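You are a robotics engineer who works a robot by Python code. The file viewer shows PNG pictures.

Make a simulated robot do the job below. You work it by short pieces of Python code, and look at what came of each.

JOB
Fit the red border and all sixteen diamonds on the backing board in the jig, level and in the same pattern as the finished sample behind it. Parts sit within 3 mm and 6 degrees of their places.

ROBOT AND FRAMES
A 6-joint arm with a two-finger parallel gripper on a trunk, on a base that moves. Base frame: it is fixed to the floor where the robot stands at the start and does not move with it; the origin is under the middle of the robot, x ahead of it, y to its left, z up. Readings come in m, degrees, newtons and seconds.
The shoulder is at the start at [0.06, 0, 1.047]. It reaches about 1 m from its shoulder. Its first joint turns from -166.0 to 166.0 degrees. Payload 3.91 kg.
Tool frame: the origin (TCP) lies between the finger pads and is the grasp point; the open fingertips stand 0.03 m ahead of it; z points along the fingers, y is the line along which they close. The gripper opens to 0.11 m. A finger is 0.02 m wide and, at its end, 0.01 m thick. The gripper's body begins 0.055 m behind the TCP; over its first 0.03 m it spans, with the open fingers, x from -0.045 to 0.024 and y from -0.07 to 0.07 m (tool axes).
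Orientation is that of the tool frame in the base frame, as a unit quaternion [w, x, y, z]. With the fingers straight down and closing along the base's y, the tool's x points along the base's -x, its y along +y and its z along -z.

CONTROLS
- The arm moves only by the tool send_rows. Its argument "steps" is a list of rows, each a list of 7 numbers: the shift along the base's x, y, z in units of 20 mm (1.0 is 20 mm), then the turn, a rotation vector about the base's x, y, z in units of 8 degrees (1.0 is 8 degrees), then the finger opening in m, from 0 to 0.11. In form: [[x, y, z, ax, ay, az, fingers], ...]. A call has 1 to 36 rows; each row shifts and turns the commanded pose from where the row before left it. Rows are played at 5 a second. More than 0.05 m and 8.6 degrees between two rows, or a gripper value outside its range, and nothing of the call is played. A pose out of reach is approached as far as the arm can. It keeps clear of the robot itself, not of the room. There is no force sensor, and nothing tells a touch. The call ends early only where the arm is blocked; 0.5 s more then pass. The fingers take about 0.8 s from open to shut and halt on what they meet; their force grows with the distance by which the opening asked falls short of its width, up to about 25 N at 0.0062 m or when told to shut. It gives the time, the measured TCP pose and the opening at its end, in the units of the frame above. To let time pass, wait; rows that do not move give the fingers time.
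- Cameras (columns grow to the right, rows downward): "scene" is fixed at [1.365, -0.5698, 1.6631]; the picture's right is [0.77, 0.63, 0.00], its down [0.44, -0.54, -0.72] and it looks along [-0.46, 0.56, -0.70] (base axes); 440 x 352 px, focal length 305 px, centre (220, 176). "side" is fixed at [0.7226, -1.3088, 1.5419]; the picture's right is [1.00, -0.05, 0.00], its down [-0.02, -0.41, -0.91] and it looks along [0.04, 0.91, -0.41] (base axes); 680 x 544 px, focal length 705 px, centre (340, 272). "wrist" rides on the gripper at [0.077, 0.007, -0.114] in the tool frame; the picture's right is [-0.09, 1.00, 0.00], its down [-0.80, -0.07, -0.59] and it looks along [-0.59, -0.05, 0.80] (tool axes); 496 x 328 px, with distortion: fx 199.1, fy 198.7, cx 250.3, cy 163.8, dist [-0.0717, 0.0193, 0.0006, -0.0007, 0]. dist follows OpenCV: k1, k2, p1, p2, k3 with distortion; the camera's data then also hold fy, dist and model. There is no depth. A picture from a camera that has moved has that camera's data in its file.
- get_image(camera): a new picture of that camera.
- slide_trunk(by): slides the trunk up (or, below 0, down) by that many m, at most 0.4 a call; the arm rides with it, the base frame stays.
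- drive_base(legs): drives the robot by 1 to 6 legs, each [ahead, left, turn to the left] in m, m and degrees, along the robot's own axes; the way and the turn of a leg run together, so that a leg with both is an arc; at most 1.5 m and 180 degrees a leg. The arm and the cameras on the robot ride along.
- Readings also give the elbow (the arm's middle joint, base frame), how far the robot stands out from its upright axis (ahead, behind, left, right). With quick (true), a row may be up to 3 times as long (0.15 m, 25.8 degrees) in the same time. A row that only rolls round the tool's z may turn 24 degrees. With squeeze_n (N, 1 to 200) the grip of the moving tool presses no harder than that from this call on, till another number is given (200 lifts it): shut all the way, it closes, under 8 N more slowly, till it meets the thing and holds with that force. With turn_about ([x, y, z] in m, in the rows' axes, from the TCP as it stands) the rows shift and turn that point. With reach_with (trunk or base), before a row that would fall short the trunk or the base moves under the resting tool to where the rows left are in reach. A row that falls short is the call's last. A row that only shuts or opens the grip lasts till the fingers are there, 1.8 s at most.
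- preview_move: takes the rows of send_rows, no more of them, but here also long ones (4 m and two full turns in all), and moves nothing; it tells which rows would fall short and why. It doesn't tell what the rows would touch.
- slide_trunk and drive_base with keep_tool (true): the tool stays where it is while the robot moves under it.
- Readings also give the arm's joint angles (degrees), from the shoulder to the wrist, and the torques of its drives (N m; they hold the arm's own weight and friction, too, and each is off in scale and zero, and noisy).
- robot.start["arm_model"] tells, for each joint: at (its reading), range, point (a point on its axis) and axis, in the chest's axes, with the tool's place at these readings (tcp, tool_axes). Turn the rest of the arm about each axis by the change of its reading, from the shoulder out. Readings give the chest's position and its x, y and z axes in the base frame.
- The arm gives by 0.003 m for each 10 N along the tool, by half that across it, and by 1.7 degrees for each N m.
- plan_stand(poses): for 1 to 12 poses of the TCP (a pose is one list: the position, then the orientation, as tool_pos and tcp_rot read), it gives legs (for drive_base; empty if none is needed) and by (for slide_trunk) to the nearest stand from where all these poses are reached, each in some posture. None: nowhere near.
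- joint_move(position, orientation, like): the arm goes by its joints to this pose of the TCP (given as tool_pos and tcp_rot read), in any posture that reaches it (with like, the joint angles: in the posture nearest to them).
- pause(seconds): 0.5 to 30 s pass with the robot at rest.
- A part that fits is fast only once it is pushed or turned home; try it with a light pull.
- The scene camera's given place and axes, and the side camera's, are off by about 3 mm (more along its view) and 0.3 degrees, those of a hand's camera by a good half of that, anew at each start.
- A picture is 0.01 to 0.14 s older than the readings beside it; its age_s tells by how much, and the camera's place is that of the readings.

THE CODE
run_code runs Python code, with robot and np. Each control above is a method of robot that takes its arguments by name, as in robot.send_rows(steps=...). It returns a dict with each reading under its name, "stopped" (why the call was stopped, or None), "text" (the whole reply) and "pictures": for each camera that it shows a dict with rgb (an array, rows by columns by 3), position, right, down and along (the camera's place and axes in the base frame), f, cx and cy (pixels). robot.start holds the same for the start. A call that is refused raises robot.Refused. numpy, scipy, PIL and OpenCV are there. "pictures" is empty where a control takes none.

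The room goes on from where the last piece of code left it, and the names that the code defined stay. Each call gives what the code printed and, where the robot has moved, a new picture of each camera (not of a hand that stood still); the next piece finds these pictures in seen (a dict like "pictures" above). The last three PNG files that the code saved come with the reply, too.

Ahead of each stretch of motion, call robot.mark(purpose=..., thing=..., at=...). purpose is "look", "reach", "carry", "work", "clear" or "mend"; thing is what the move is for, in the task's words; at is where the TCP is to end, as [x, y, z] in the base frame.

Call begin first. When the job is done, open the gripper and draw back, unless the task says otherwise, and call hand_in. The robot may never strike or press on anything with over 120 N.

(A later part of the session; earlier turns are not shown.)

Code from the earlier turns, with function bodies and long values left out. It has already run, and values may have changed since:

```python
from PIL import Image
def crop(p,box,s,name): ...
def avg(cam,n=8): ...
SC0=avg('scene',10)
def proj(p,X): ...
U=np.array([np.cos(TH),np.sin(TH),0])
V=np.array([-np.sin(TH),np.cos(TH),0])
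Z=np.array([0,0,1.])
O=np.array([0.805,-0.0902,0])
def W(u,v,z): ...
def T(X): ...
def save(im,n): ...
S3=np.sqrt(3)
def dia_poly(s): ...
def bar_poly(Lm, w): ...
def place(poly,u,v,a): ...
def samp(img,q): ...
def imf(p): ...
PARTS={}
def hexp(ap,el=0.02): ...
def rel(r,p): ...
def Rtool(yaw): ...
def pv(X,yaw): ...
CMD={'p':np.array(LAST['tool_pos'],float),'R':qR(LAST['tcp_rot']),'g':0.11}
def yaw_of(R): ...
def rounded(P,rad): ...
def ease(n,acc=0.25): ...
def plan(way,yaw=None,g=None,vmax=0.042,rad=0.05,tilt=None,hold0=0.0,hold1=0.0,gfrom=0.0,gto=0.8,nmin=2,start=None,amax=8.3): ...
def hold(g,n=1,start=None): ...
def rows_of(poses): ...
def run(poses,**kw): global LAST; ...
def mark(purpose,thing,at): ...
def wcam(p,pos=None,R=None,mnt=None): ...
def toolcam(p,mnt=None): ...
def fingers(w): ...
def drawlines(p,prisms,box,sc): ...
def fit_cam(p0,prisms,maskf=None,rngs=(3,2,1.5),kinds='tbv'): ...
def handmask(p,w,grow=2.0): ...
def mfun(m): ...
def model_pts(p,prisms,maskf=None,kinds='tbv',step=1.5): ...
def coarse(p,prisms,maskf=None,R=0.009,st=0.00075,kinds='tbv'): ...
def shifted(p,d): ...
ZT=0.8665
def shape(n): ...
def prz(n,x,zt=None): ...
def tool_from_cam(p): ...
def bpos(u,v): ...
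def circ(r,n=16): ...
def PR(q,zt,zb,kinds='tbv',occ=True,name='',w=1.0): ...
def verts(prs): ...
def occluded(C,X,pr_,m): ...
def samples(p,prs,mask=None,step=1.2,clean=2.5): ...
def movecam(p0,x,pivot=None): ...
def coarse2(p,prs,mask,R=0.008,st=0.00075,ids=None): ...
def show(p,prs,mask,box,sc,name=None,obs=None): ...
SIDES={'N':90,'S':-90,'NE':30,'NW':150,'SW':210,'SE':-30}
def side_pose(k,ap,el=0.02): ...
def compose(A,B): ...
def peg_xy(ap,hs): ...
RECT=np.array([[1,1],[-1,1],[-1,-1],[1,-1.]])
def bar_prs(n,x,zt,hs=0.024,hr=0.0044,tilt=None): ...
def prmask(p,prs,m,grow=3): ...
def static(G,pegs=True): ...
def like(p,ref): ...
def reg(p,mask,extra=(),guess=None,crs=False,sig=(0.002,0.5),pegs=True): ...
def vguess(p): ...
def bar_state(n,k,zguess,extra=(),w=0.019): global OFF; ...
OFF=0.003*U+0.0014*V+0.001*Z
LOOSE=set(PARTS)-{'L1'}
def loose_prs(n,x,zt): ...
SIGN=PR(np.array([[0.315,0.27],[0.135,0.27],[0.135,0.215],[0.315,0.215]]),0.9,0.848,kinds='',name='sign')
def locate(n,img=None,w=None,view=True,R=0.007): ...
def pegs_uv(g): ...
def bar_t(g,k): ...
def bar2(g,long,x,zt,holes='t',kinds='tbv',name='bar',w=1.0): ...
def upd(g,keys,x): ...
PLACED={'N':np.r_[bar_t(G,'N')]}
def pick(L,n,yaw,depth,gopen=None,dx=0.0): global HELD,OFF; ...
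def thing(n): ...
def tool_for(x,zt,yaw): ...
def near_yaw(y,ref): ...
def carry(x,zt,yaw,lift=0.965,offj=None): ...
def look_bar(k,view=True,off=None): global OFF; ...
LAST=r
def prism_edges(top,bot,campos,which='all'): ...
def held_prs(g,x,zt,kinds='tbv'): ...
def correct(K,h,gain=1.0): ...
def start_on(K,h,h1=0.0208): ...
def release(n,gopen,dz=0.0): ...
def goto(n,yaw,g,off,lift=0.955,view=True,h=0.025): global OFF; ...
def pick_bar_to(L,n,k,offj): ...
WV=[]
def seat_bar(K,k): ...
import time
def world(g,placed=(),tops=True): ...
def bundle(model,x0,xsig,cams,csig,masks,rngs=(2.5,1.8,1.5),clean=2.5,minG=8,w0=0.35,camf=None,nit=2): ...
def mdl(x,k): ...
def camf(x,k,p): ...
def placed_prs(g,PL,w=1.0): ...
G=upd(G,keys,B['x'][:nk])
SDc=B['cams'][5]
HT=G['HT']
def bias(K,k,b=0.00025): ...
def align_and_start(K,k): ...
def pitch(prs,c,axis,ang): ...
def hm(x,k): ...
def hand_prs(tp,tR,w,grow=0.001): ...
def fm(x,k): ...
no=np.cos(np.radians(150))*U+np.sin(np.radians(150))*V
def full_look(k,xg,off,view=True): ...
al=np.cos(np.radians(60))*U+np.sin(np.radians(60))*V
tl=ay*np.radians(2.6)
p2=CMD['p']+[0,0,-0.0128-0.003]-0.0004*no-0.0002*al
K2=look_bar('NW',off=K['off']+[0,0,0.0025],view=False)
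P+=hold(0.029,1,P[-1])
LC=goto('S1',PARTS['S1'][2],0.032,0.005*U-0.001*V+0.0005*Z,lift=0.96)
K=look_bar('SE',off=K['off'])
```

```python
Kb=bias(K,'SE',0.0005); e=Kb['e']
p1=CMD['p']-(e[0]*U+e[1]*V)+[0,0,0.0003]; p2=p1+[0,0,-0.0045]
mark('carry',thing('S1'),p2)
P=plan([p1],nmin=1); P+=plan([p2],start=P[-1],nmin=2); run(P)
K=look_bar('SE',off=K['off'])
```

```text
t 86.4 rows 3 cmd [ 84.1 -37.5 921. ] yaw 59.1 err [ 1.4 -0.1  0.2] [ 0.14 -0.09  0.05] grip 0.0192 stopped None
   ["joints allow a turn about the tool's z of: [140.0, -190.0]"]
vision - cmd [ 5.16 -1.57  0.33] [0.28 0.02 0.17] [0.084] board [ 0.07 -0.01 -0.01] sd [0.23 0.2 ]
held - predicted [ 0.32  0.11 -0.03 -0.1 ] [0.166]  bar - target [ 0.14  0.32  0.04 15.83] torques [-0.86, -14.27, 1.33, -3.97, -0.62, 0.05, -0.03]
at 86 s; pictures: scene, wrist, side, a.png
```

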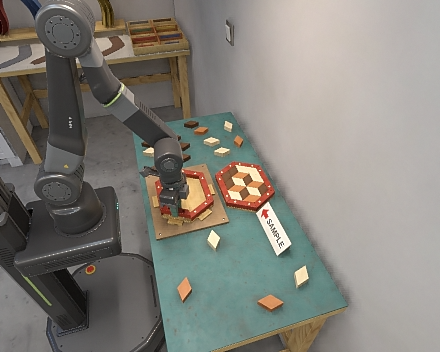

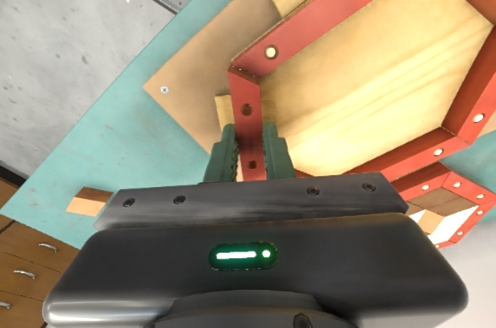

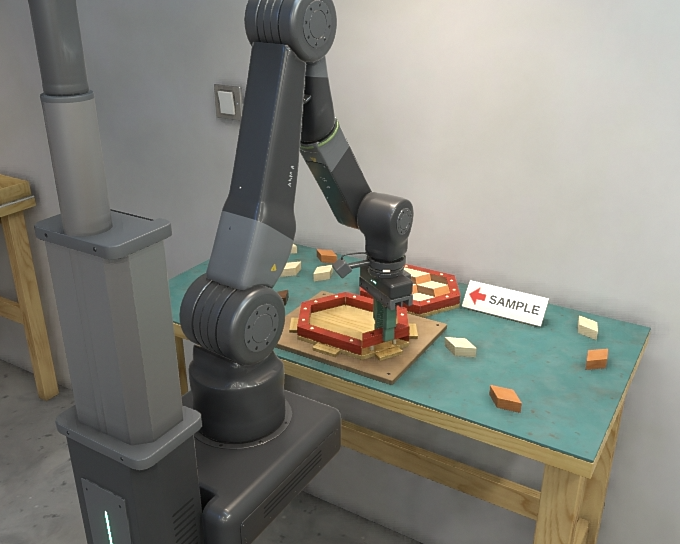

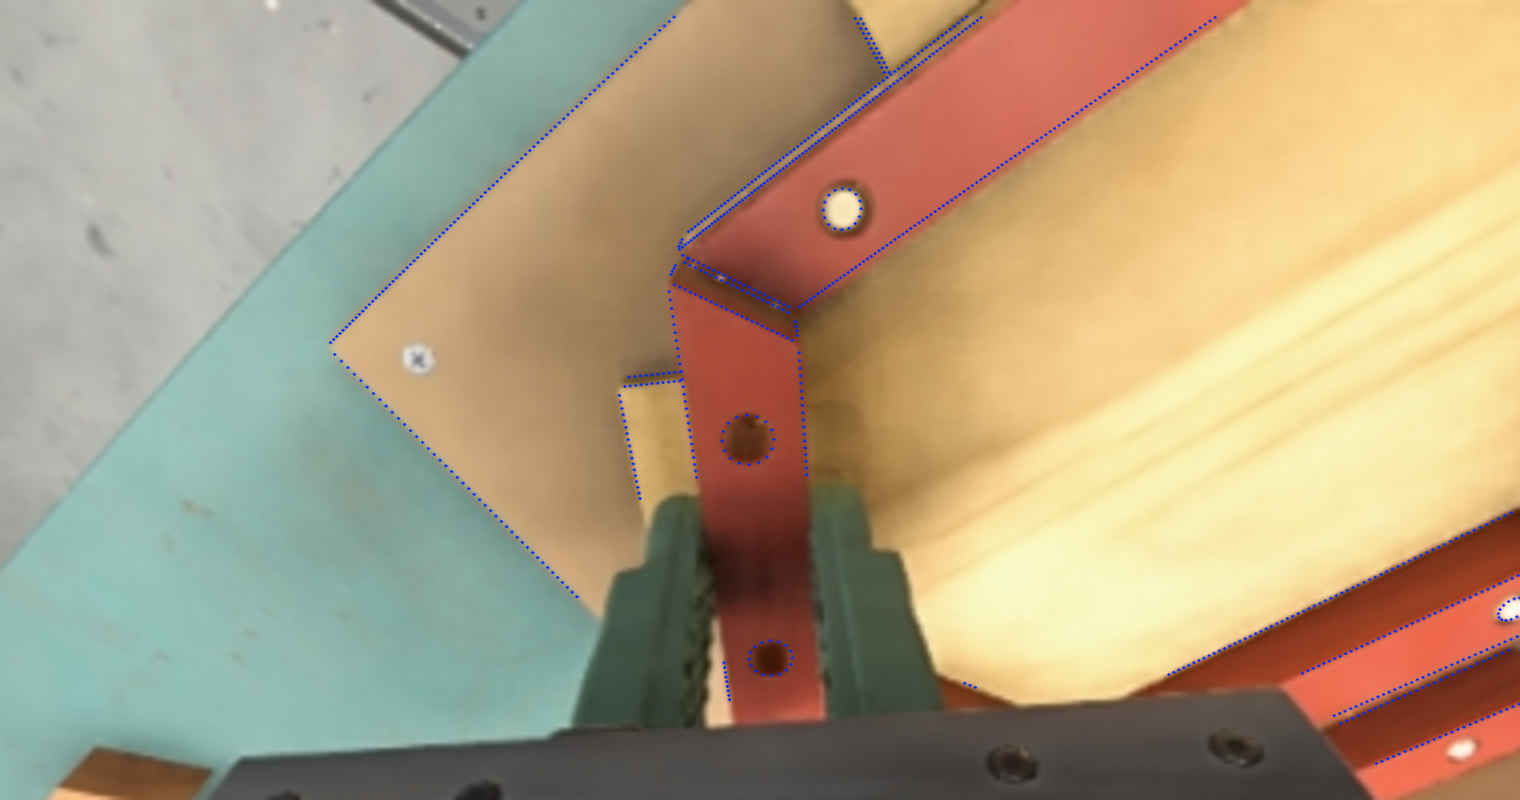

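```python
seat_bar(K,'SE')
from scipy.optimize import linprog
h_=0.02*S3
NOM={'C1':(-.05,1.5*h_),'C2':(-.01,1.5*h_),'C3':(-.07,.5*h_),'C4':(.05,.5*h_),'C5':(-.01,-.5*h_),'C6':(.05,-1.5*h_),
     'D1':(.05,1.5*h_),'D2':(-.01,.5*h_),'D3':(.05,-.5*h_),'D4':(-.07,-.5*h_),'D5':(-.05,-1.5*h_),'D6':(-.01,-1.5*h_),
     'O1':(.02,h_),'O2':(-.04,0),'O3':(.08,0),'O4':(.02,-h_)}
NOM={k:np.array([*v,np.radians({'C':30,'D':150,'O':90}[k[0]])]) for k,v in NOM.items()}
# check the pattern against the sample
ok=[]
for k,x in NOM.items():
    q=compose([G['su'],G['sv'],G['sa']],x); ok.append((k,samp(imf(SC0),proj(SC0,W(q[0],q[1],G['zs'])[None]))[0].round().tolist()))
print(ok)
AX=np.array([[np.cos(a_),np.sin(a_)] for a_ in np.radians([30,90,150,210,270,330])])
PN={k:place(dia_poly(0.0391),*x) for k,x in NOM.items()}
PB_={k:place(bar_poly(G['LL'] if k in('N','S') else G['LS'],G['bw']),*side_pose(k,G['pap'])) for k in SIDES}
def seps(A,B_): return (B_@AX.T).min(0)-(A@AX.T).max(0)
TL=list(NOM); PAIR=[]
for i,k in enumerate(TL):
    for q in TL[i+1:]+list(SIDES):
        s=seps(PN[k],PN[q] if q in PN else PB_[q])*1000
        if s.max()<6: PAIR.append((k,q,s))
def solve(order,maxd=1.5,cap=2.0,gap=0.1):
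    pos={k:i for i,k in enumerate(order)}; ix={k:i for i,k in enumerate(TL)}; n=16; d=np.zeros((n,2)); e=np.zeros((n,2))
    for it in range(2):
        A=[];b_=[]
        def add(co,rhs):
            r=np.zeros(5*n+1)
            for j,v in co: r[j:j+len(v)]+=v
            A.append(r);b_.append(rhs)
        for k,q,s in PAIR:
            i=ix[k]; j=ix.get(q); dq=d[j] if j is not None else 0
            m=np.argmax(s+AX@(dq-d[i])+1e-6*np.arange(6)); add([(2*i,AX[m])]+([(2*j,-AX[m])] if j is not None else []),s[m]-gap)
            if j is None or pos[k]>pos[q]:
                m=np.argmax(s+AX@(dq-e[i])); add([(2*n+2*i,AX[m]),(4*n+i,[1])]+([(2*j,-AX[m])] if j is not None else []),s[m])
            else:
                m=np.argmax(s+AX@(e[j]-d[i])); add([(2*i,AX[m]),(2*n+2*j,-AX[m]),(4*n+j,[1])],s[m])
        for i in range(n):
            for a_ in np.radians(np.arange(0,360,30)):
                v=np.array([np.cos(a_),np.sin(a_)]); add([(2*i,v)],maxd); add([(2*n+2*i,v),(2*i,-v)],3.5)
            add([(5*n,[1]),(4*n+i,[-1])],0)
        c_=np.zeros(5*n+1); c_[-1]=-1; c_[4*n:5*n]=-0.1
        R_=linprog(c_,A_ub=np.array(A),b_ub=b_,bounds=[(None,None)]*(4*n)+[(None,cap)]*(n+1),method='highs'); d=R_.x[:2*n].reshape(n,2); e=R_.x[2*n:4*n].reshape(n,2)
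    return -R_.fun,d,e,R_.x[4*n:5*n]
rs=np.random.RandomState(0); order='C1 C2 C3 D5 D6 D4 O2 O3 D1 C6 C4 D3 O1 O4 D2 C5'.split(); best=solve(order); print(best[0],best[3].min()); t0=time.time(); it=0
while time.time()-t0<25:
    o=list(order); k=o.pop(rs.randint(16)); o.insert(rs.randint(16),k); s=solve(o); it+=1
    if s[0]>best[0]+1e-6: best,order=s,o
print(it,best[0],order)
for k in order: i=TL.index(k); print(k,best[1][i].round(2),best[2][i].round(2),best[3][i].round(2))
```

```text
t 87.6 rows 5 cmd [ 84.1 -37.5 902.2] yaw 59.1 err [0.4 2.1 5.2] [0.09 0.14 0.27] grip 0.0192 stopped None
   ["joints allow a turn about the tool's z of: [140.0, -190.0]"]
vision - cmd [ 4.97 -0.93  3.84] [ 0.21 -0.01  0.21] [0.087] board [-0.01  0.05  0.06] sd [0.24 0.21]
held - predicted [0.39 0.41 0.05 0.16] [0.133]  bar - target [0.05 1.08 0.1  0.77] torques [-0.13, -11.86, 1.4, -2.73, -0.17, -0.43, -0.13]
t 88.7 rows 2 cmd [ 84.1 -37.5 904.2] yaw 59.1 err [1.5 2.9 2. ] [-0.03  0.11 -0.31] grip 0.0287 stopped None
   ["joints allow a turn about the tool's z of: [140.0, -190.0]"]
[('C1', [253.0, 235.0, 191.0]), ('C2', [253.0, 236.0, 192.0]), ('C3', [253.0, 237.0, 194.0]), ('C4', [253.0, 238.0, 196.0]), ('C5', [253.0, 241.0, 198.0]), ('C6', [253.0, 242.0, 201.0]), ('D1', [131.0, 92.0, 63.0]), ('D2', [135.0, 93.0, 64.0]), ('D3', [137.0, 96.0, 67.0]), ('D4', [133.0, 92.0, 63.0]), ('D5', [135.0, 94.0, 66.0]), ('D6', [138.0, 97.0, 67.0]), ('O1', [229.0, 150.0, 90.0]), ('O2', [231.0, 152.0, 91.0]), ('O3', [232.0, 153.0, 92.0]), ('O4', [235.0, 155.0, 93.0])]
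4.5931161235224325 1.5511764453710906
1500 4.61976392898387 ['C1', 'C3', 'D5', 'D4', 'D6', 'O2', 'O3', 'C2', 'D1', 'C6', 'C4', 'D3', 'O1', 'O4', 'D2', 'C5']
C1 [-0.39  0.67] [ 0.71 -1.23] 2.0
C3 [0.12 1.35] [ 1.28 -0.55] 2.0
D5 [-0.08 -0.67] [0.71 1.23] 2.0
D4 [-1.   0.6] [0.98 0.34] 1.79
D6 [-0.87 -0.67] [0.23 1.23] 2.0
O2 [-1.44  0.  ] [0.84 0.16] 2.0
O3 [ 0.78 -0.  ] [-1.42  0.  ] 2.0
C2 [-1.17  0.67] [ 0.23 -1.23] 2.0
D1 [0.39 0.67] [-0.89 -1.23] 2.0
C6 [ 0.39 -0.67] [-1.01  1.23] 2.0
C4 [0.72 0.87] [-0.95 -0.55] 2.0
D3 [0.84 1.25] [-0.39  0.1 ] 1.55
O1 [0.95 1.06] [-0.89 -0.39] 1.55
O4 [ 0.95 -1.06] [-0.33  0.84] 2.0
D2 [0.66 1.35] [ 0.29 -0.55] 2.0
C5 [1.1 1.1] [0.05 0.34] 1.79
at 89 s; pictures: scene, wrist, side, b.png
```

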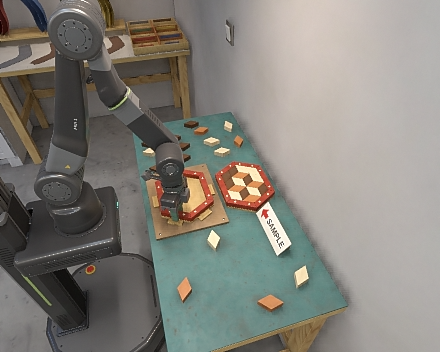

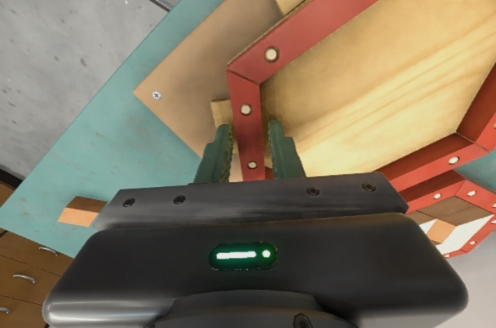

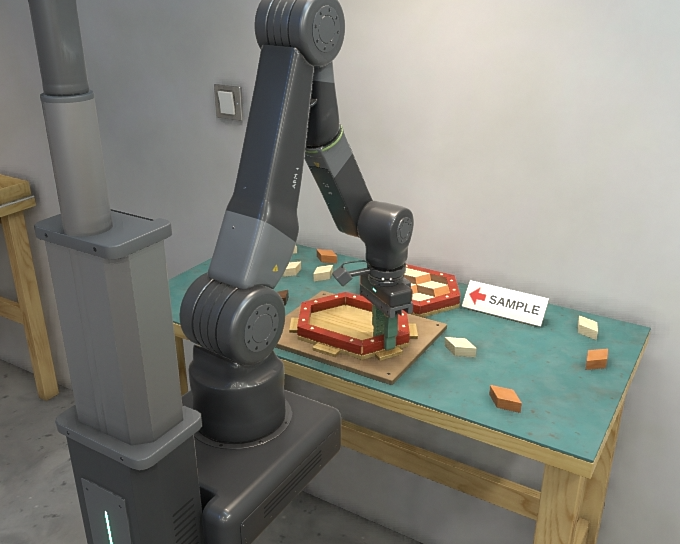

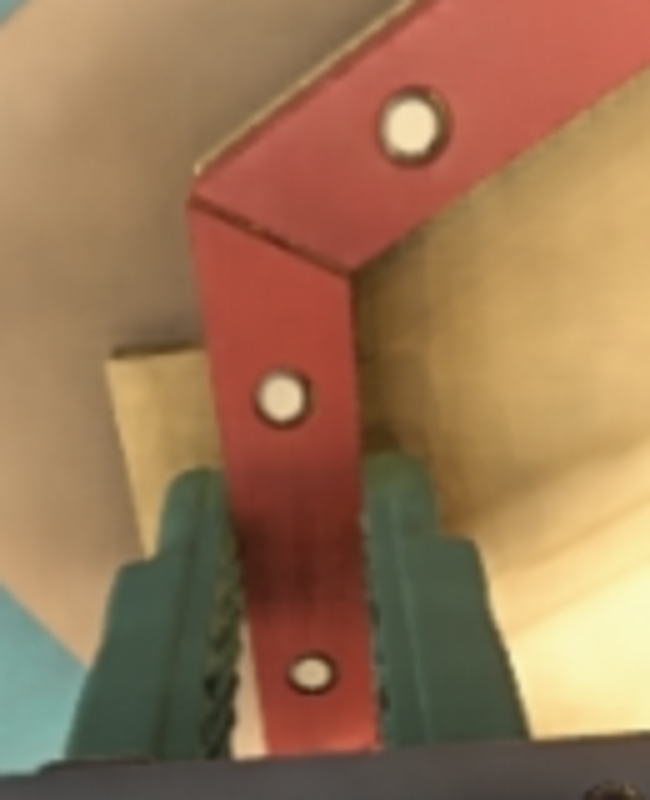

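```python
ORDER=list(order); TILES={}
OFFD=[(-.41,.01,88,5.6,-2.7,-1.1,.5),(0,.08,180,2.9,1.4,1,.5),(.31,.12,180,4.7,.7,.8,1.2),(0,-.08,180,4.5,-1.4,.6,1.5),(.31,.08,175,4,.6,1.3,1.2),(.085,.04,120,5.3,0,1.5,1.5),(.21,-.045,171,3.4,.2,-.9,1.2),(-.09,-.04,119,2.8,-1.2,.3,1.5),(.37,.02,168,4.1,.3,.3,1.2),(-.09,.04,59,4.4,-1.4,.4,1.6),(.2,.17,13,3.9,.5,1.3,1.2),(.085,-.04,59,5.6,-2.1,.4,1.5)]
def feat(u,v,y): return np.array([10,u/0.3,v/0.2,np.cos(y),np.sin(y)])
def off_mean(p,yaw):
    u,v,_=T(p); D=np.array(OFFD); A=np.array([feat(d[0],d[1],np.radians(d[2])) for d in D])*D[:,6:7]; Y=D[:,3:6]*D[:,6:7]
    o=feat(u,v,yaw)@np.linalg.solve(A.T@A+0.7*np.eye(5),A.T@Y)/1000; return o[0]*U+o[1]*V+o[2]*Z
def note_off(off,w): t=T(CMD['p']); OFFD.append((t[0],t[1],np.degrees(CMD['yaw']),*(T(O+off)*1000),w))
def off_next(off,rho): m=off_mean(CMD['p'],CMD['yaw']); return m+rho*(off-m)
def Bp(g=None): g=g or G; return np.array([g['bu'],g['bv'],g['ba']])
def to_board(x,B_): d=place(np.array([x[:2]-B_[:2]]),0,0,-B_[2])[0]; return np.r_[d,x[2]-B_[2]]
BARS={k:side_pose(k,G['pap']) for k in SIDES}   # board frame
def fixed_polys():
    out={k:place(bar_poly(G['LL'] if k in('N','S') else G['LS'],G['bw']),*x) for k,x in BARS.items()}
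    out.update({k:place(dia_poly(0.0391),*x) for k,x in TILES.items()}); return out
def replan(maxd=1.5,cap=2.0,gap=0.1):
    rem=[k for k in ORDER if k not in TILES]; n=len(rem); FX=fixed_polys(); d=np.zeros((n,2)); e=np.zeros((n,2)); prs=[]
    for i,k in enumerate(rem):
        for j in range(i): 
            s=seps(PN[k],PN[rem[j]])*1000
            if s.max()<6: prs.append((i,j,s))
        for q,Pq in FX.items():
            s=seps(PN[k],Pq)*1000
            if s.max()<8: prs.append((i,None,s))
    for it in range(3):
        A=[];b_=[]
        def add(co,rhs):
            r=np.zeros(6*n+2)
            for j,v in co: r[j:j+len(v)]+=v
            A.append(r);b_.append(rhs)
        for i,j,s in prs:
            dq=d[j] if j is not None else 0; o=lambda m:[(2*j,-AX[m])] if j is not None else []
            m=np.argmax(s+AX@(dq-d[i])+1e-6*np.arange(6)); add([(2*i,AX[m]),(6*n+1,[-1])]+o(m),s[m]-gap)
            m=np.argmax(s+AX@(dq-e[i])); add([(2*n+2*i,AX[m]),(4*n+i,[1])]+o(m),s[m])
        for i in range(n):
            for a_ in np.radians(np.arange(0,360,30)):
                v=np.array([np.cos(a_),np.sin(a_)]); add([(2*i,v),(5*n+i,[-1])],0); add([(2*n+2*i,v),(2*i,-v)],3.5)
            add([(6*n,[1]),(4*n+i,[-1])],0)
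        c_=np.zeros(6*n+2); c_[-2]=-1; c_[-1]=20; c_[4*n:5*n]=-0.1; c_[5*n:6*n]=0.01
        R_=linprog(c_,A_ub=np.array(A),b_ub=b_,bounds=[(None,None)]*(4*n)+[(None,cap)]*n+[(0,maxd)]*n+[(None,cap),(0,None)],method='highs'); d=R_.x[:2*n].reshape(n,2); e=R_.x[2*n:4*n].reshape(n,2)
    return rem,d,e,R_.x[4*n:5*n]
def clear_at(k,dd):
    dd=np.atleast_2d(dd); return np.min([(seps(PN[k],Pq)[None]*1000-dd@AX.T).max(1) for Pq in fixed_polys().values()],0)
def entry(k,d,cap=3.0):
    g=np.arange(-7,7.01,0.1); E=np.stack(np.meshgrid(g,g),-1).reshape(-1,2)+d; c_=clear_at(k,E); sc=np.minimum(c_,cap)-0.12*np.linalg.norm(E-d,axis=1); i=np.argmax(sc); return E[i],c_[i]
def finger_room(n,yaw,op=0.046):
    x=PARTS[n]; best=1e9
    for sg in (1,-1):
        f=place(RECT*[0.0105,0.0055]+[0,sg*(op/2+0.005)],x[0],x[1],yaw)
        for q in LOOSE-{n}:
            Q=place(dia_poly(0.0391),*PARTS[q][:3]); ax=[]
            for Pp in (f,Q): e_=np.roll(Pp,-1,0)-Pp; ax.append(np.c_[e_[:,1],-e_[:,0]]/np.linalg.norm(e_,axis=1)[:,None])
            ax=np.vstack(ax); ax=np.vstack([ax,-ax]); best=min(best,((Q@ax.T).min(0)-(f@ax.T).max(0)).max())
    return best
def options(k,only=None):
    out=[]
    for n in sorted(LOOSE):
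        if n[0]!=k[0].lower() or (only and n!=only): continue
        for s in (30,-30):
            for yp in np.degrees(PARTS[n][2])+s+np.array([-180,0,180]):
                for yt in np.degrees(NOM[k][2]+G['ba'])+s+np.array([-180,0,180]):
                    if -10<yp<195 and -10<yt<195: out.append((round(max(abs(yp-np.degrees(CMD['yaw'])),70)+max(abs(yt-yp),70)+0.2*abs(yt-90)),n,round(yp,1),round(yt,1),round(finger_room(n,np.radians(yp))*1000,1)))
    return sorted(out)
for k in ['C1','D5','O2']:
    print(k); [print('  ',o) for o in options(k)[:12]]
rem,d,e,cl=replan(); print(rem[0],d[0],entry(rem[0],d[0]),cl.round(2))
```

```text
C1
   (146, 'c1', np.float64(33.2), np.float64(59.4), np.float64(47.2))
   (146, 'c2', np.float64(105.6), np.float64(59.4), np.float64(30.7))
   (146, 'c3', np.float64(112.7), np.float64(59.4), np.float64(30.7))
   (146, 'c4', np.float64(122.1), np.float64(59.4), np.float64(8.4))
   (146, 'c5', np.float64(21.5), np.float64(59.4), np.float64(102.4))
   (158, 'c2', np.float64(45.6), np.float64(-0.6), np.float64(42.0))
   (158, 'c3', np.float64(52.7), np.float64(-0.6), np.float64(36.7))
   (158, 'c4', np.float64(62.1), np.float64(-0.6), np.float64(7.5))
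   (164, 'c6', np.float64(103.4), np.float64(179.4), np.float64(84.3))
   (170, 'c5', np.float64(141.5), np.float64(179.4), np.float64(133.4))
   (182, 'c1', np.float64(153.2), np.float64(179.4), np.float64(51.7))
   (192, 'c6', np.float64(103.4), np.float64(-0.6), np.float64(84.3))
D5
   (146, 'd1', np.float64(51.8), np.float64(119.4), np.float64(34.1))
   (146, 'd2', np.float64(56.8), np.float64(119.4), np.float64(30.8))
   (146, 'd3', np.float64(62.7), np.float64(119.4), np.float64(19.6))
   (146, 'd4', np.float64(56.1), np.float64(119.4), np.float64(19.7))
   (146, 'd5', np.float64(54.4), np.float64(119.4), np.float64(10.2))
   (146, 'd6', np.float64(49.0), np.float64(119.4), np.float64(41.4))
   (158, 'd1', np.float64(111.8), np.float64(179.4), np.float64(18.8))
   (158, 'd2', np.float64(116.8), np.float64(179.4), np.float64(20.8))
   (158, 'd3', np.float64(122.7), np.float64(179.4), np.float64(20.8))
   (158, 'd4', np.float64(116.1), np.float64(179.4), np.float64(25.7))
   (158, 'd5', np.float64(114.4), np.float64(179.4), np.float64(6.1))
   (158, 'd6', np.float64(109.0), np.float64(179.4), np.float64(57.0))
O2
   (146, 'o2', np.float64(65.9), np.float64(59.4), np.float64(23.3))
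   (146, 'o2', np.float64(125.9), np.float64(119.4), np.float64(19.1))
   (146, 'o3', np.float64(128.0), np.float64(59.4), np.float64(139.5))
   (146, 'o4', np.float64(40.0), np.float64(59.4), np.float64(54.7))
   (146, 'o4', np.float64(100.0), np.float64(119.4), np.float64(83.2))
   (165, 'o1', np.float64(138.9), np.float64(59.4), np.float64(41.5))
   (176, 'o1', np.float64(18.9), np.float64(119.4), np.float64(37.7))
   (187, 'o3', np.float64(8.0), np.float64(119.4), np.float64(107.3))
   (205, 'o3', np.float64(188.0), np.float64(119.4), np.float64(107.3))
C1 [-0.38834119  0.67262668] (array([ 1.31165881, -2.22737332]), np.float64(3.0000000000000147)) [2.   2.   2.   1.79 2.   2.   2.   2.   2.   2.   2.   1.55 1.55 2.
 2.   1.79]
at 89 s; pictures: none, as the robot has not moved
```

```python
def locate(n,img=None,w=None,view=True,R=0.007,zs=0.0015):
    H=img or avg('wrist',5); w=CMD['g'] if w is None else w; m=handmask(H,w); g=vguess(H)
    near=[k for k in LOOSE if np.linalg.norm(PARTS[k][:2]-PARTS[n][:2])<0.25]; near.sort(key=lambda k:k!=n)
    ST=[SIGN,PR(place(RECT*[G['jx'],G['jy']],G['ju'],G['jv'],G['ja']),G['zjo'],0.8485,kinds='t',w=0.5),PR(place(hexp(0.0895),*Bp()),G['zb']+HT,0.858,kinds='t',w=0.4),PR(place(hexp(G['sap']),G['su'],G['sv'],G['sa']),G['zs'],0.8485,kinds='t',w=0.5)]
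    ST+=[PR(place(RECT*[G['cl'],G['cw']],*compose([G['ju'],G['jv'],G['ja']],side_pose(k,G['cap']))),G['zj']+G['ch'],G['zj'],kinds='') for k in SIDES]
    def model(x,k=0):
        out=[]
        for i,k in enumerate(near): out+=loose_prs(k,x[3*i:3*i+3],ZT)
        return out+ST
    x0=np.concatenate([PARTS[k][:3] for k in near])
    g=shifted(g,-coarse2(g,model(x0),m,R=R))
    F=bundle(model,x0,[0.001,0.001,0.03]+[0.0004,0.0004,0.015]*(len(near)-1),[g],[(zs,0.3)],[m])
    p=F['cams'][0]; tp,tR=tool_from_cam(p); off=tp-CMD['p']; x=F['x'][:3]; dy=(yaw_of(tR)-CMD['yaw']+np.pi)%(2*np.pi)-np.pi
    print(n,'vision - cmd',(T(O+off)*1000).round(2),np.degrees(T(O+(tR*CMD['R'].inv()).as_rotvec())).round(2),F['rms'],'part moved',((x-PARTS[n][:3])*[1000,1000,57.3]).round(2),'n',len(F['obs'][0]['r']),'sdz %.2f'%(F['sd'][len(x0)+2]*1000))
    if view: show(p,model(F['x']),m,(60,0,440,200),3,view if isinstance(view,str) else 'a.png')
    return dict(c=W(x[0],x[1],ZT)-off,ang=x[2]-dy,off=off,cam=p,x=x,F=F,img=H,st=dict(CMD))
def go_dia(n,yp,lift=0.95,view=True):
    yp=np.radians(yp); L=goto(n,yp,0.046,off_mean(W(*PARTS[n][:2],0.9),yp),lift=lift,view=view,h=0.02); note_off(L['off'],0.6); L['yp']=yp; L['n']=n; return L
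LC=go_dia('c5',21.5)
```

```text
t 90.8 rows 7 cmd [199.9  51.4 915.8] yaw 21.5 err [3.6 1.7 1.7] [-0.13 -0.1  -0.25] grip 0.0491 stopped None
   ["joints allow a turn about the tool's z of: [120.0, -220.0]"]
c5 vision - cmd [ 7.87 -0.39 -0.33] [ 0.27  0.16 -0.15] [0.083] part moved [1.08 0.16 0.53] n 566 sdz 0.37
at 91 s; pictures: scene, wrist, side, a.png
```

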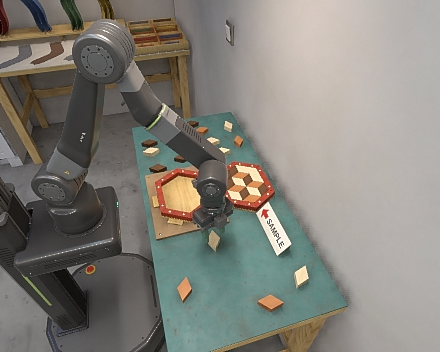

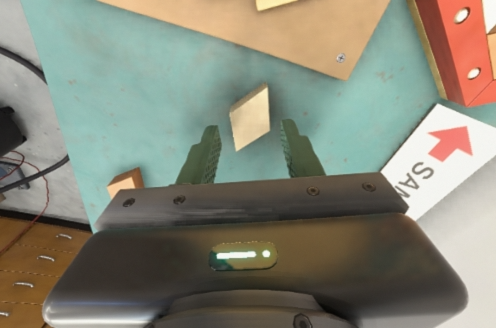

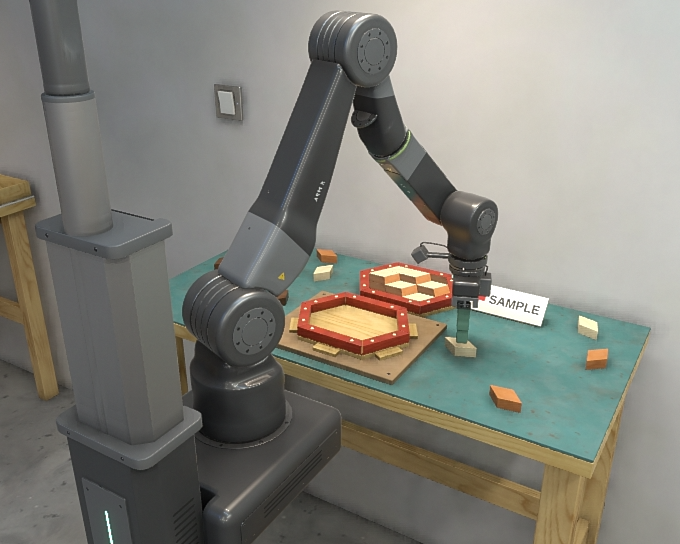

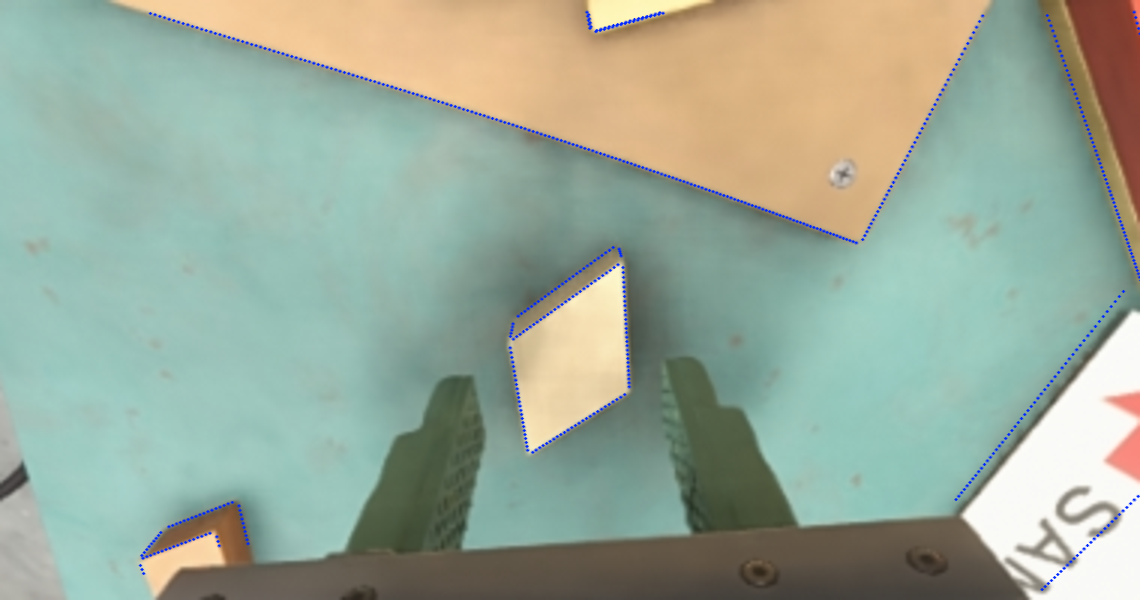

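```python
_plan=plan
def plan(way,yaw=None,g=None,gfrom=0.0,**kw):
    P=_plan(way,yaw=yaw,g=None,**kw)
    if g is not None:
        for q in P[int(gfrom*len(P)):]: q['g']=g
    return P
def pick_dia(L,depth=0.0062,tilt=None):
    global HELD,OFF
    n=L['n']; s=np.radians(30)*np.sign((L['yp']-PARTS[n][2]+np.pi/2)%np.pi-np.pi/2); yaw=L['yp']+(L['ang']+s-L['yp']+np.pi/2)%np.pi-np.pi/2
    o=off_next(L['off'],0.4); g=L['c']+L['off']-o+[0,0,0.03-depth]
    mark('reach',thing(n),g)
    P=plan([g+[0,0,0.014],g],yaw=yaw,vmax=0.012,rad=0.01,hold1=0.01); P+=hold(0.0,1,P[-1]); r=run(P)
    PARTS[n][:3]=L['x']; OFF=o; L2=locate(n,w=r['grip_width'],view='b.png',R=0.003,zs=0.0008); LOOSE.discard(n); note_off(L2['off'],1)
    tp,tR=tool_from_cam(L2['cam']); x=L2['x']
    HELD=dict(n=n,c=tR.inv().apply(W(x[0],x[1],ZT)-tp),ang=(x[2]-yaw_of(tR)+np.pi/2)%np.pi-np.pi/2,w=r['grip_width'],L=L2)
    print('held top centre in tool',(HELD['c']*1000).round(2),'angle',np.degrees(HELD['ang']).round(2),'depth %.1f'%(30-HELD['c'][2]*1000))
    assert 0.031<r['grip_width']<0.0355 and 0.0035<0.03-HELD['c'][2]<0.0095 and abs(abs(np.degrees(HELD['ang']))-30)<2
def target(k):
    rem,d,e,cl=replan(); assert rem[0]==k; E,c_=entry(k,d[0]); print(k,'target',d[0].round(2),'entry',E.round(2),'room %.2f'%c_,'later',dict(zip(rem[1:],cl[1:].round(1).tolist())))
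    return d[0],E,c_
def tpose(k,dd,B_=None): return compose(Bp() if B_ is None else B_,NOM[k]+np.r_[np.array(dd)/1000,0])
def carry_dia(k,yt,h=0.0235):
    d,E,c_=target(k); t=tpose(k,E); yt=np.radians(yt); yaw=yt+(t[2]-HELD['ang']-yt+np.pi/2)%np.pi-np.pi/2
    carry(t,G['zb']+h+HT,yaw,lift=0.955,offj=off_mean(W(t[0],t[1],0.9),yaw))
    K=look_dia(k,off_mean(CMD['p'],yaw)); note_off(K['off'],0.6); return K
def look_dia(k,off,view='a.png',held=True,update=True):
    global OFF
    H=avg('wrist',6); m0=handmask(H,HELD['w'] if held else CMD['g']); g0=wcam(H,CMD['p']+off)
    def held_x(p):
        tp,tR=tool_from_cam(p); c=T(tp+tR.apply(HELD['c'])); return np.array([c[0],c[1],yaw_of(tR)+HELD['ang'],c[2]])
    h=held_x(g0); m=prmask(g0,held_prs(G,h,h[3]),m0,2) if held else m0
    ALL={**BARS,**TILES}; ks=list(ALL)
    def mdl(x,kk=0):
        g=upd(G,['bu','bv','ba'],x[:3]); return world(g,SIDES)+placed_prs(g,{q:compose(x[:3],x[3+3*i:6+3*i]) for i,q in enumerate(ks)},0.9)
    x0=np.r_[Bp(),np.concatenate([ALL[q] for q in ks])]
    g0=shifted(g0,-coarse2(g0,mdl(x0),m,R=0.0045))
    sg=[.0003,.0003,.003]+sum([[.0003,.0003,.005] if q in SIDES else ([.0008,.0008,.02] if (q==k) else [.0004,.0004,.012]) for q in ks],[])
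    R_=bundle(mdl,x0,sg,[g0],[(0.0015,0.4)],[m],clean=2.2,rngs=(2,1.5,1.3))
    p=R_['cams'][0]; B_=R_['x'][:3]; tp,tR=tool_from_cam(p); OFF=tp-CMD['p']
    new={q:R_['x'][3+3*i:6+3*i] for i,q in enumerate(ks)}
    mv={q:((new[q]-ALL[q])*[1000,1000,57.3]).round(1).tolist() for q in ks if np.hypot(*(new[q]-ALL[q])[:2])>0.0004 or abs((new[q]-ALL[q])[2])>0.012}
    print('vision - cmd',(T(O+OFF)*1000).round(2),np.degrees(T(O+(tR*CMD['R'].inv()).as_rotvec())).round(2),R_['rms'],'board',((B_-Bp())*[1000,1000,57.3]).round(2),'moved',mv)
    if update:
        for q in ks: (BARS if q in SIDES else TILES)[q]=ALL[q]+(new[q]-ALL[q])*(1.0 if q==k else 0.6)
        G.update(zip(['bu','bv','ba'],Bp()+(B_-Bp())*0.5))
    out=dict(p=p,B=B_,off=OFF,st=dict(CMD),m0=m0,tips=tp[2]-0.03-G['zb']-HT,R=R_); extra=[]
    if held:
        h=held_x(p); F=bundle(lambda x,kk:held_prs(G,x,x[3],'t'),h,[.0005,.0003,.007,.0003],[p],[None],[m0],clean=2.5,rngs=(2,1.5)); x=F['x']; xb=to_board(x,B_)
        out.update(x=x,xb=xb,d=(xb[:2]-NOM[k][:2])*1000,a=(xb[2]-NOM[k][2]+np.pi/2)%np.pi-np.pi/2,h=x[3]-HT-G['zb']); extra=held_prs(G,x,x[3])
        print('  held - predicted',((x-h)*[1000,1000,57.3,1000]).round(2),F['rms'],'| from nominal',out['d'].round(2),'%.2f deg'%np.degrees(out['a']),'height %.1f tips %.1f room %.2f'%(out['h']*1000,out['tips']*1000,clear_at(k,out['d'])[0]),LAST['joint torques'])
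    if view: show(p,mdl(R_['x'])+extra,m0,(90,0,410,200),4,view)
    return out
pick_dia(LC)
K=carry_dia('C1',59.4)
```

```text
t 92.8 rows 5 cmd [199.5  51.4 890.1] yaw 22.2 err [2.4 1.1 1.1] [-0.1   0.13  0.07] grip 0.0331 stopped None
   ["joints allow a turn about the tool's z of: [120.0, -220.0]"]
c5 vision - cmd [ 6.85 -0.36 -0.61] [0.06 0.25 0.07] [0.066] part moved [-0.56  0.2   0.46] n 507 sdz 0.31
held top centre in tool [ 1.04  0.35 22.99] angle -29.77 depth 7.0
C1 target [-0.39  0.67] entry [ 1.31 -2.23] room 3.00 later {'C3': 2.0, 'D5': 2.0, 'D4': 1.8, 'D6': 2.0, 'O2': 2.0, 'O3': 2.0, 'C2': 2.0, 'D1': 2.0, 'C6': 2.0, 'C4': 2.0, 'D3': 1.6, 'O1': 1.6, 'O4': 2.0, 'D2': 2.0, 'C5': 1.8}
t 95.2 rows 10 cmd [-52.1  52.6 932.4] yaw 59.1 err [ 1.6 -0.9  1.2] [-0.04 -0.36 -0.31] grip 0.0331 stopped None
   ["joints allow a turn about the tool's z of: [120.0, -210.0]"]
vision - cmd [ 5.57 -3.6   0.72] [ 0.13  0.21 -0.2 ] [0.101] board [0.01 0.28 0.15] moved {}
  held - predicted [ 0.55  0.3  -0.42  0.09] [0.182] | from nominal [ 2.75 -4.47] -0.77 deg height 23.7 tips 16.6 room 5.32 [-0.39, -17.75, 1.44, -4.44, -0.55, -0.01, -0.05]
at 95 s; pictures: scene, wrist, side, b.png, a.png
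```

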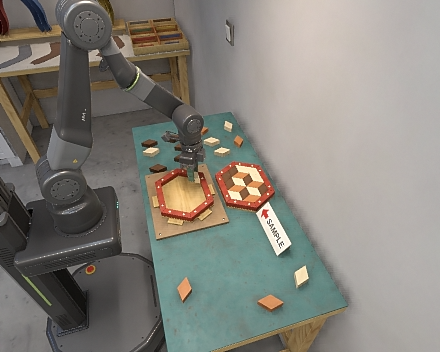

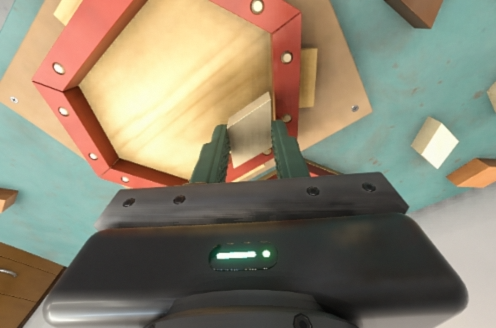

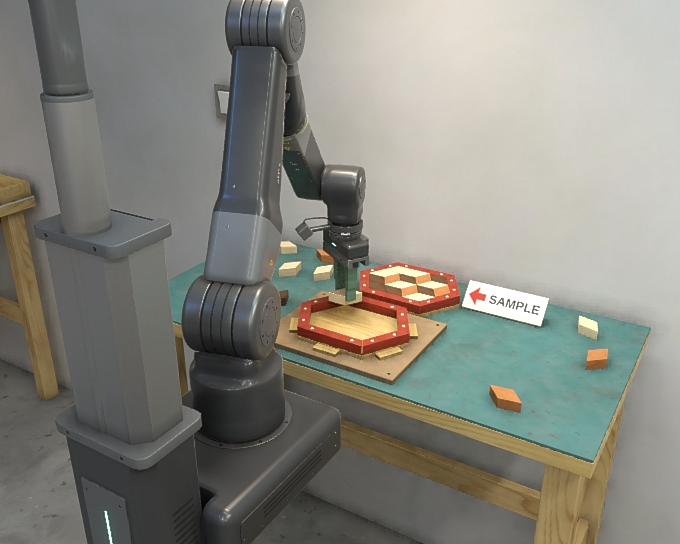

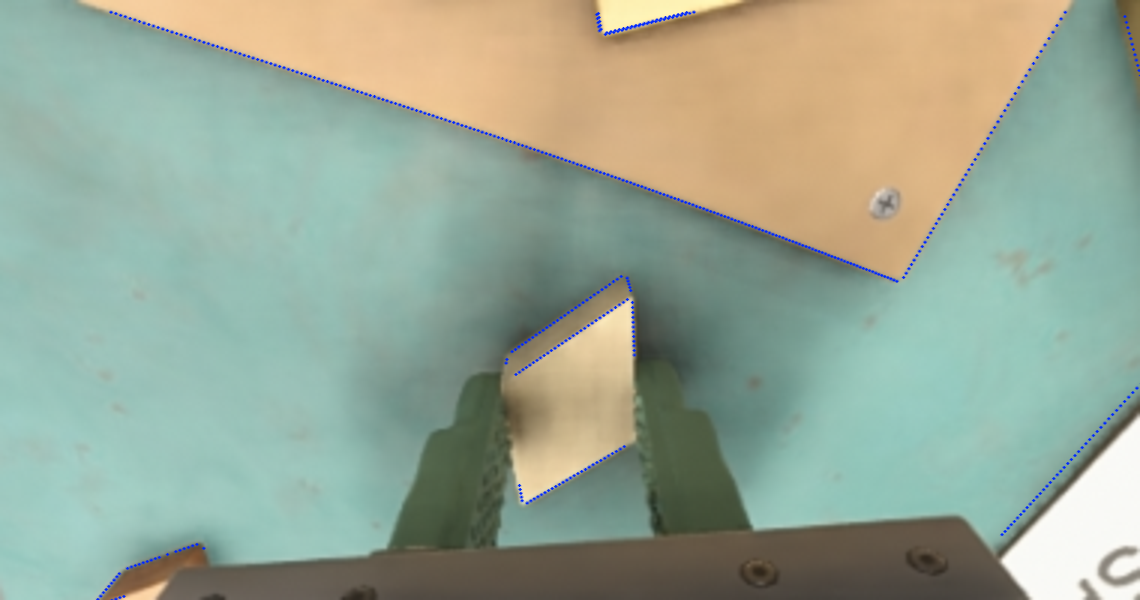

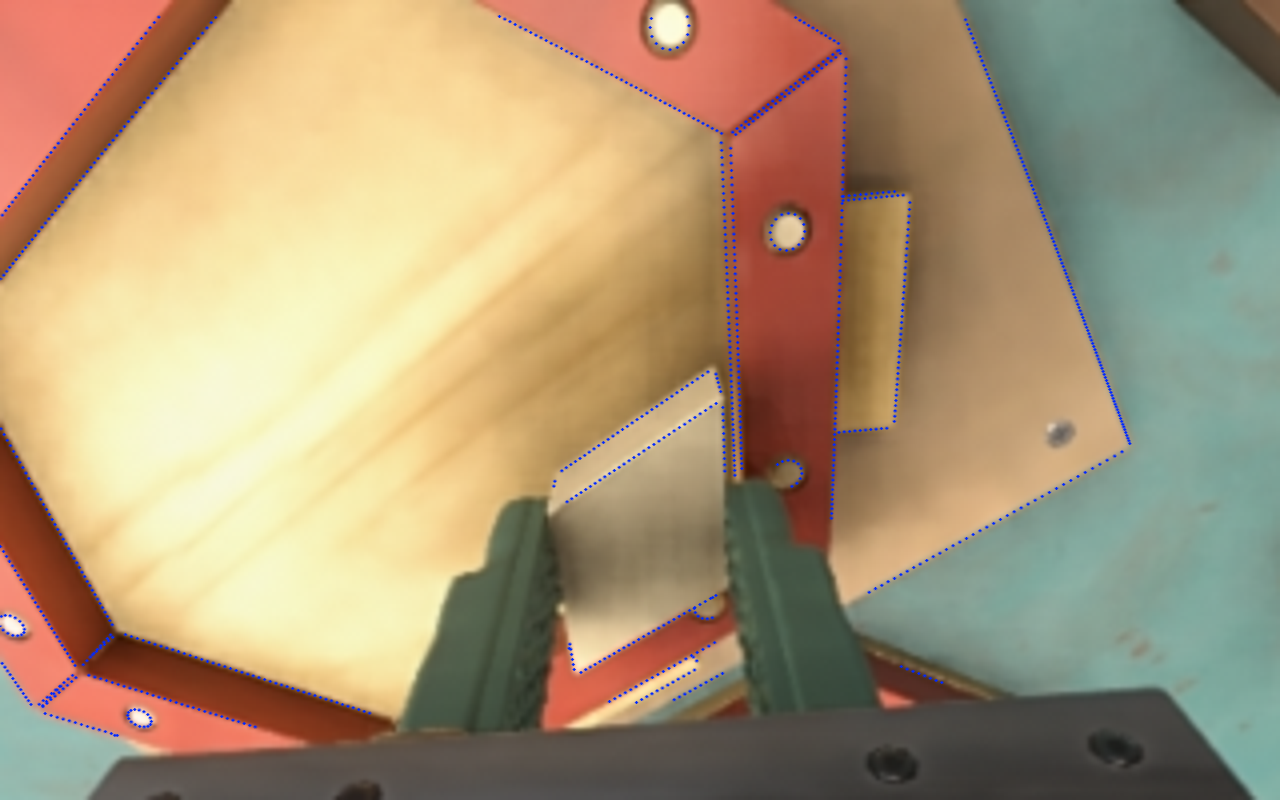

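```python
def cropim(p,box,s): return np.array(Image.fromarray(p['rgb']).crop(box).resize(((box[2]-box[0])*s,(box[3]-box[1])*s),Image.BICUBIC))
def heldview(ps,box=(215,80,290,180),s=9):
    ims=[]
    for p in ps:
        pl=HELD['L']['cam']; q=like(p,pl); x=HELD['L']['x']; ims.append(show(q,[PR(place(dia_poly(0.0391),*x),ZT,ZT-HT)],None,box,s))
    save(np.hstack(ims),'a.png')
heldview([HELD['L']['cam'],K['p']])
sd=like(avg('side',6),SDc); tp,tR=tool_from_cam(K['p']); x=K['x']
c_=proj(sd,W(*x[:2],x[3]-0.01)).astype(int); show(sd,held_prs(G,x,x[3])+hand_prs(tp,tR,0.034,0)+placed_prs(G,{q:compose(Bp(),v) for q,v in BARS.items()}),None,(c_[0]-30,c_[1]-20,c_[0]+30,c_[1]+20),20,'b.png');
```

```text
at 95 s; pictures: a.png, b.png
```

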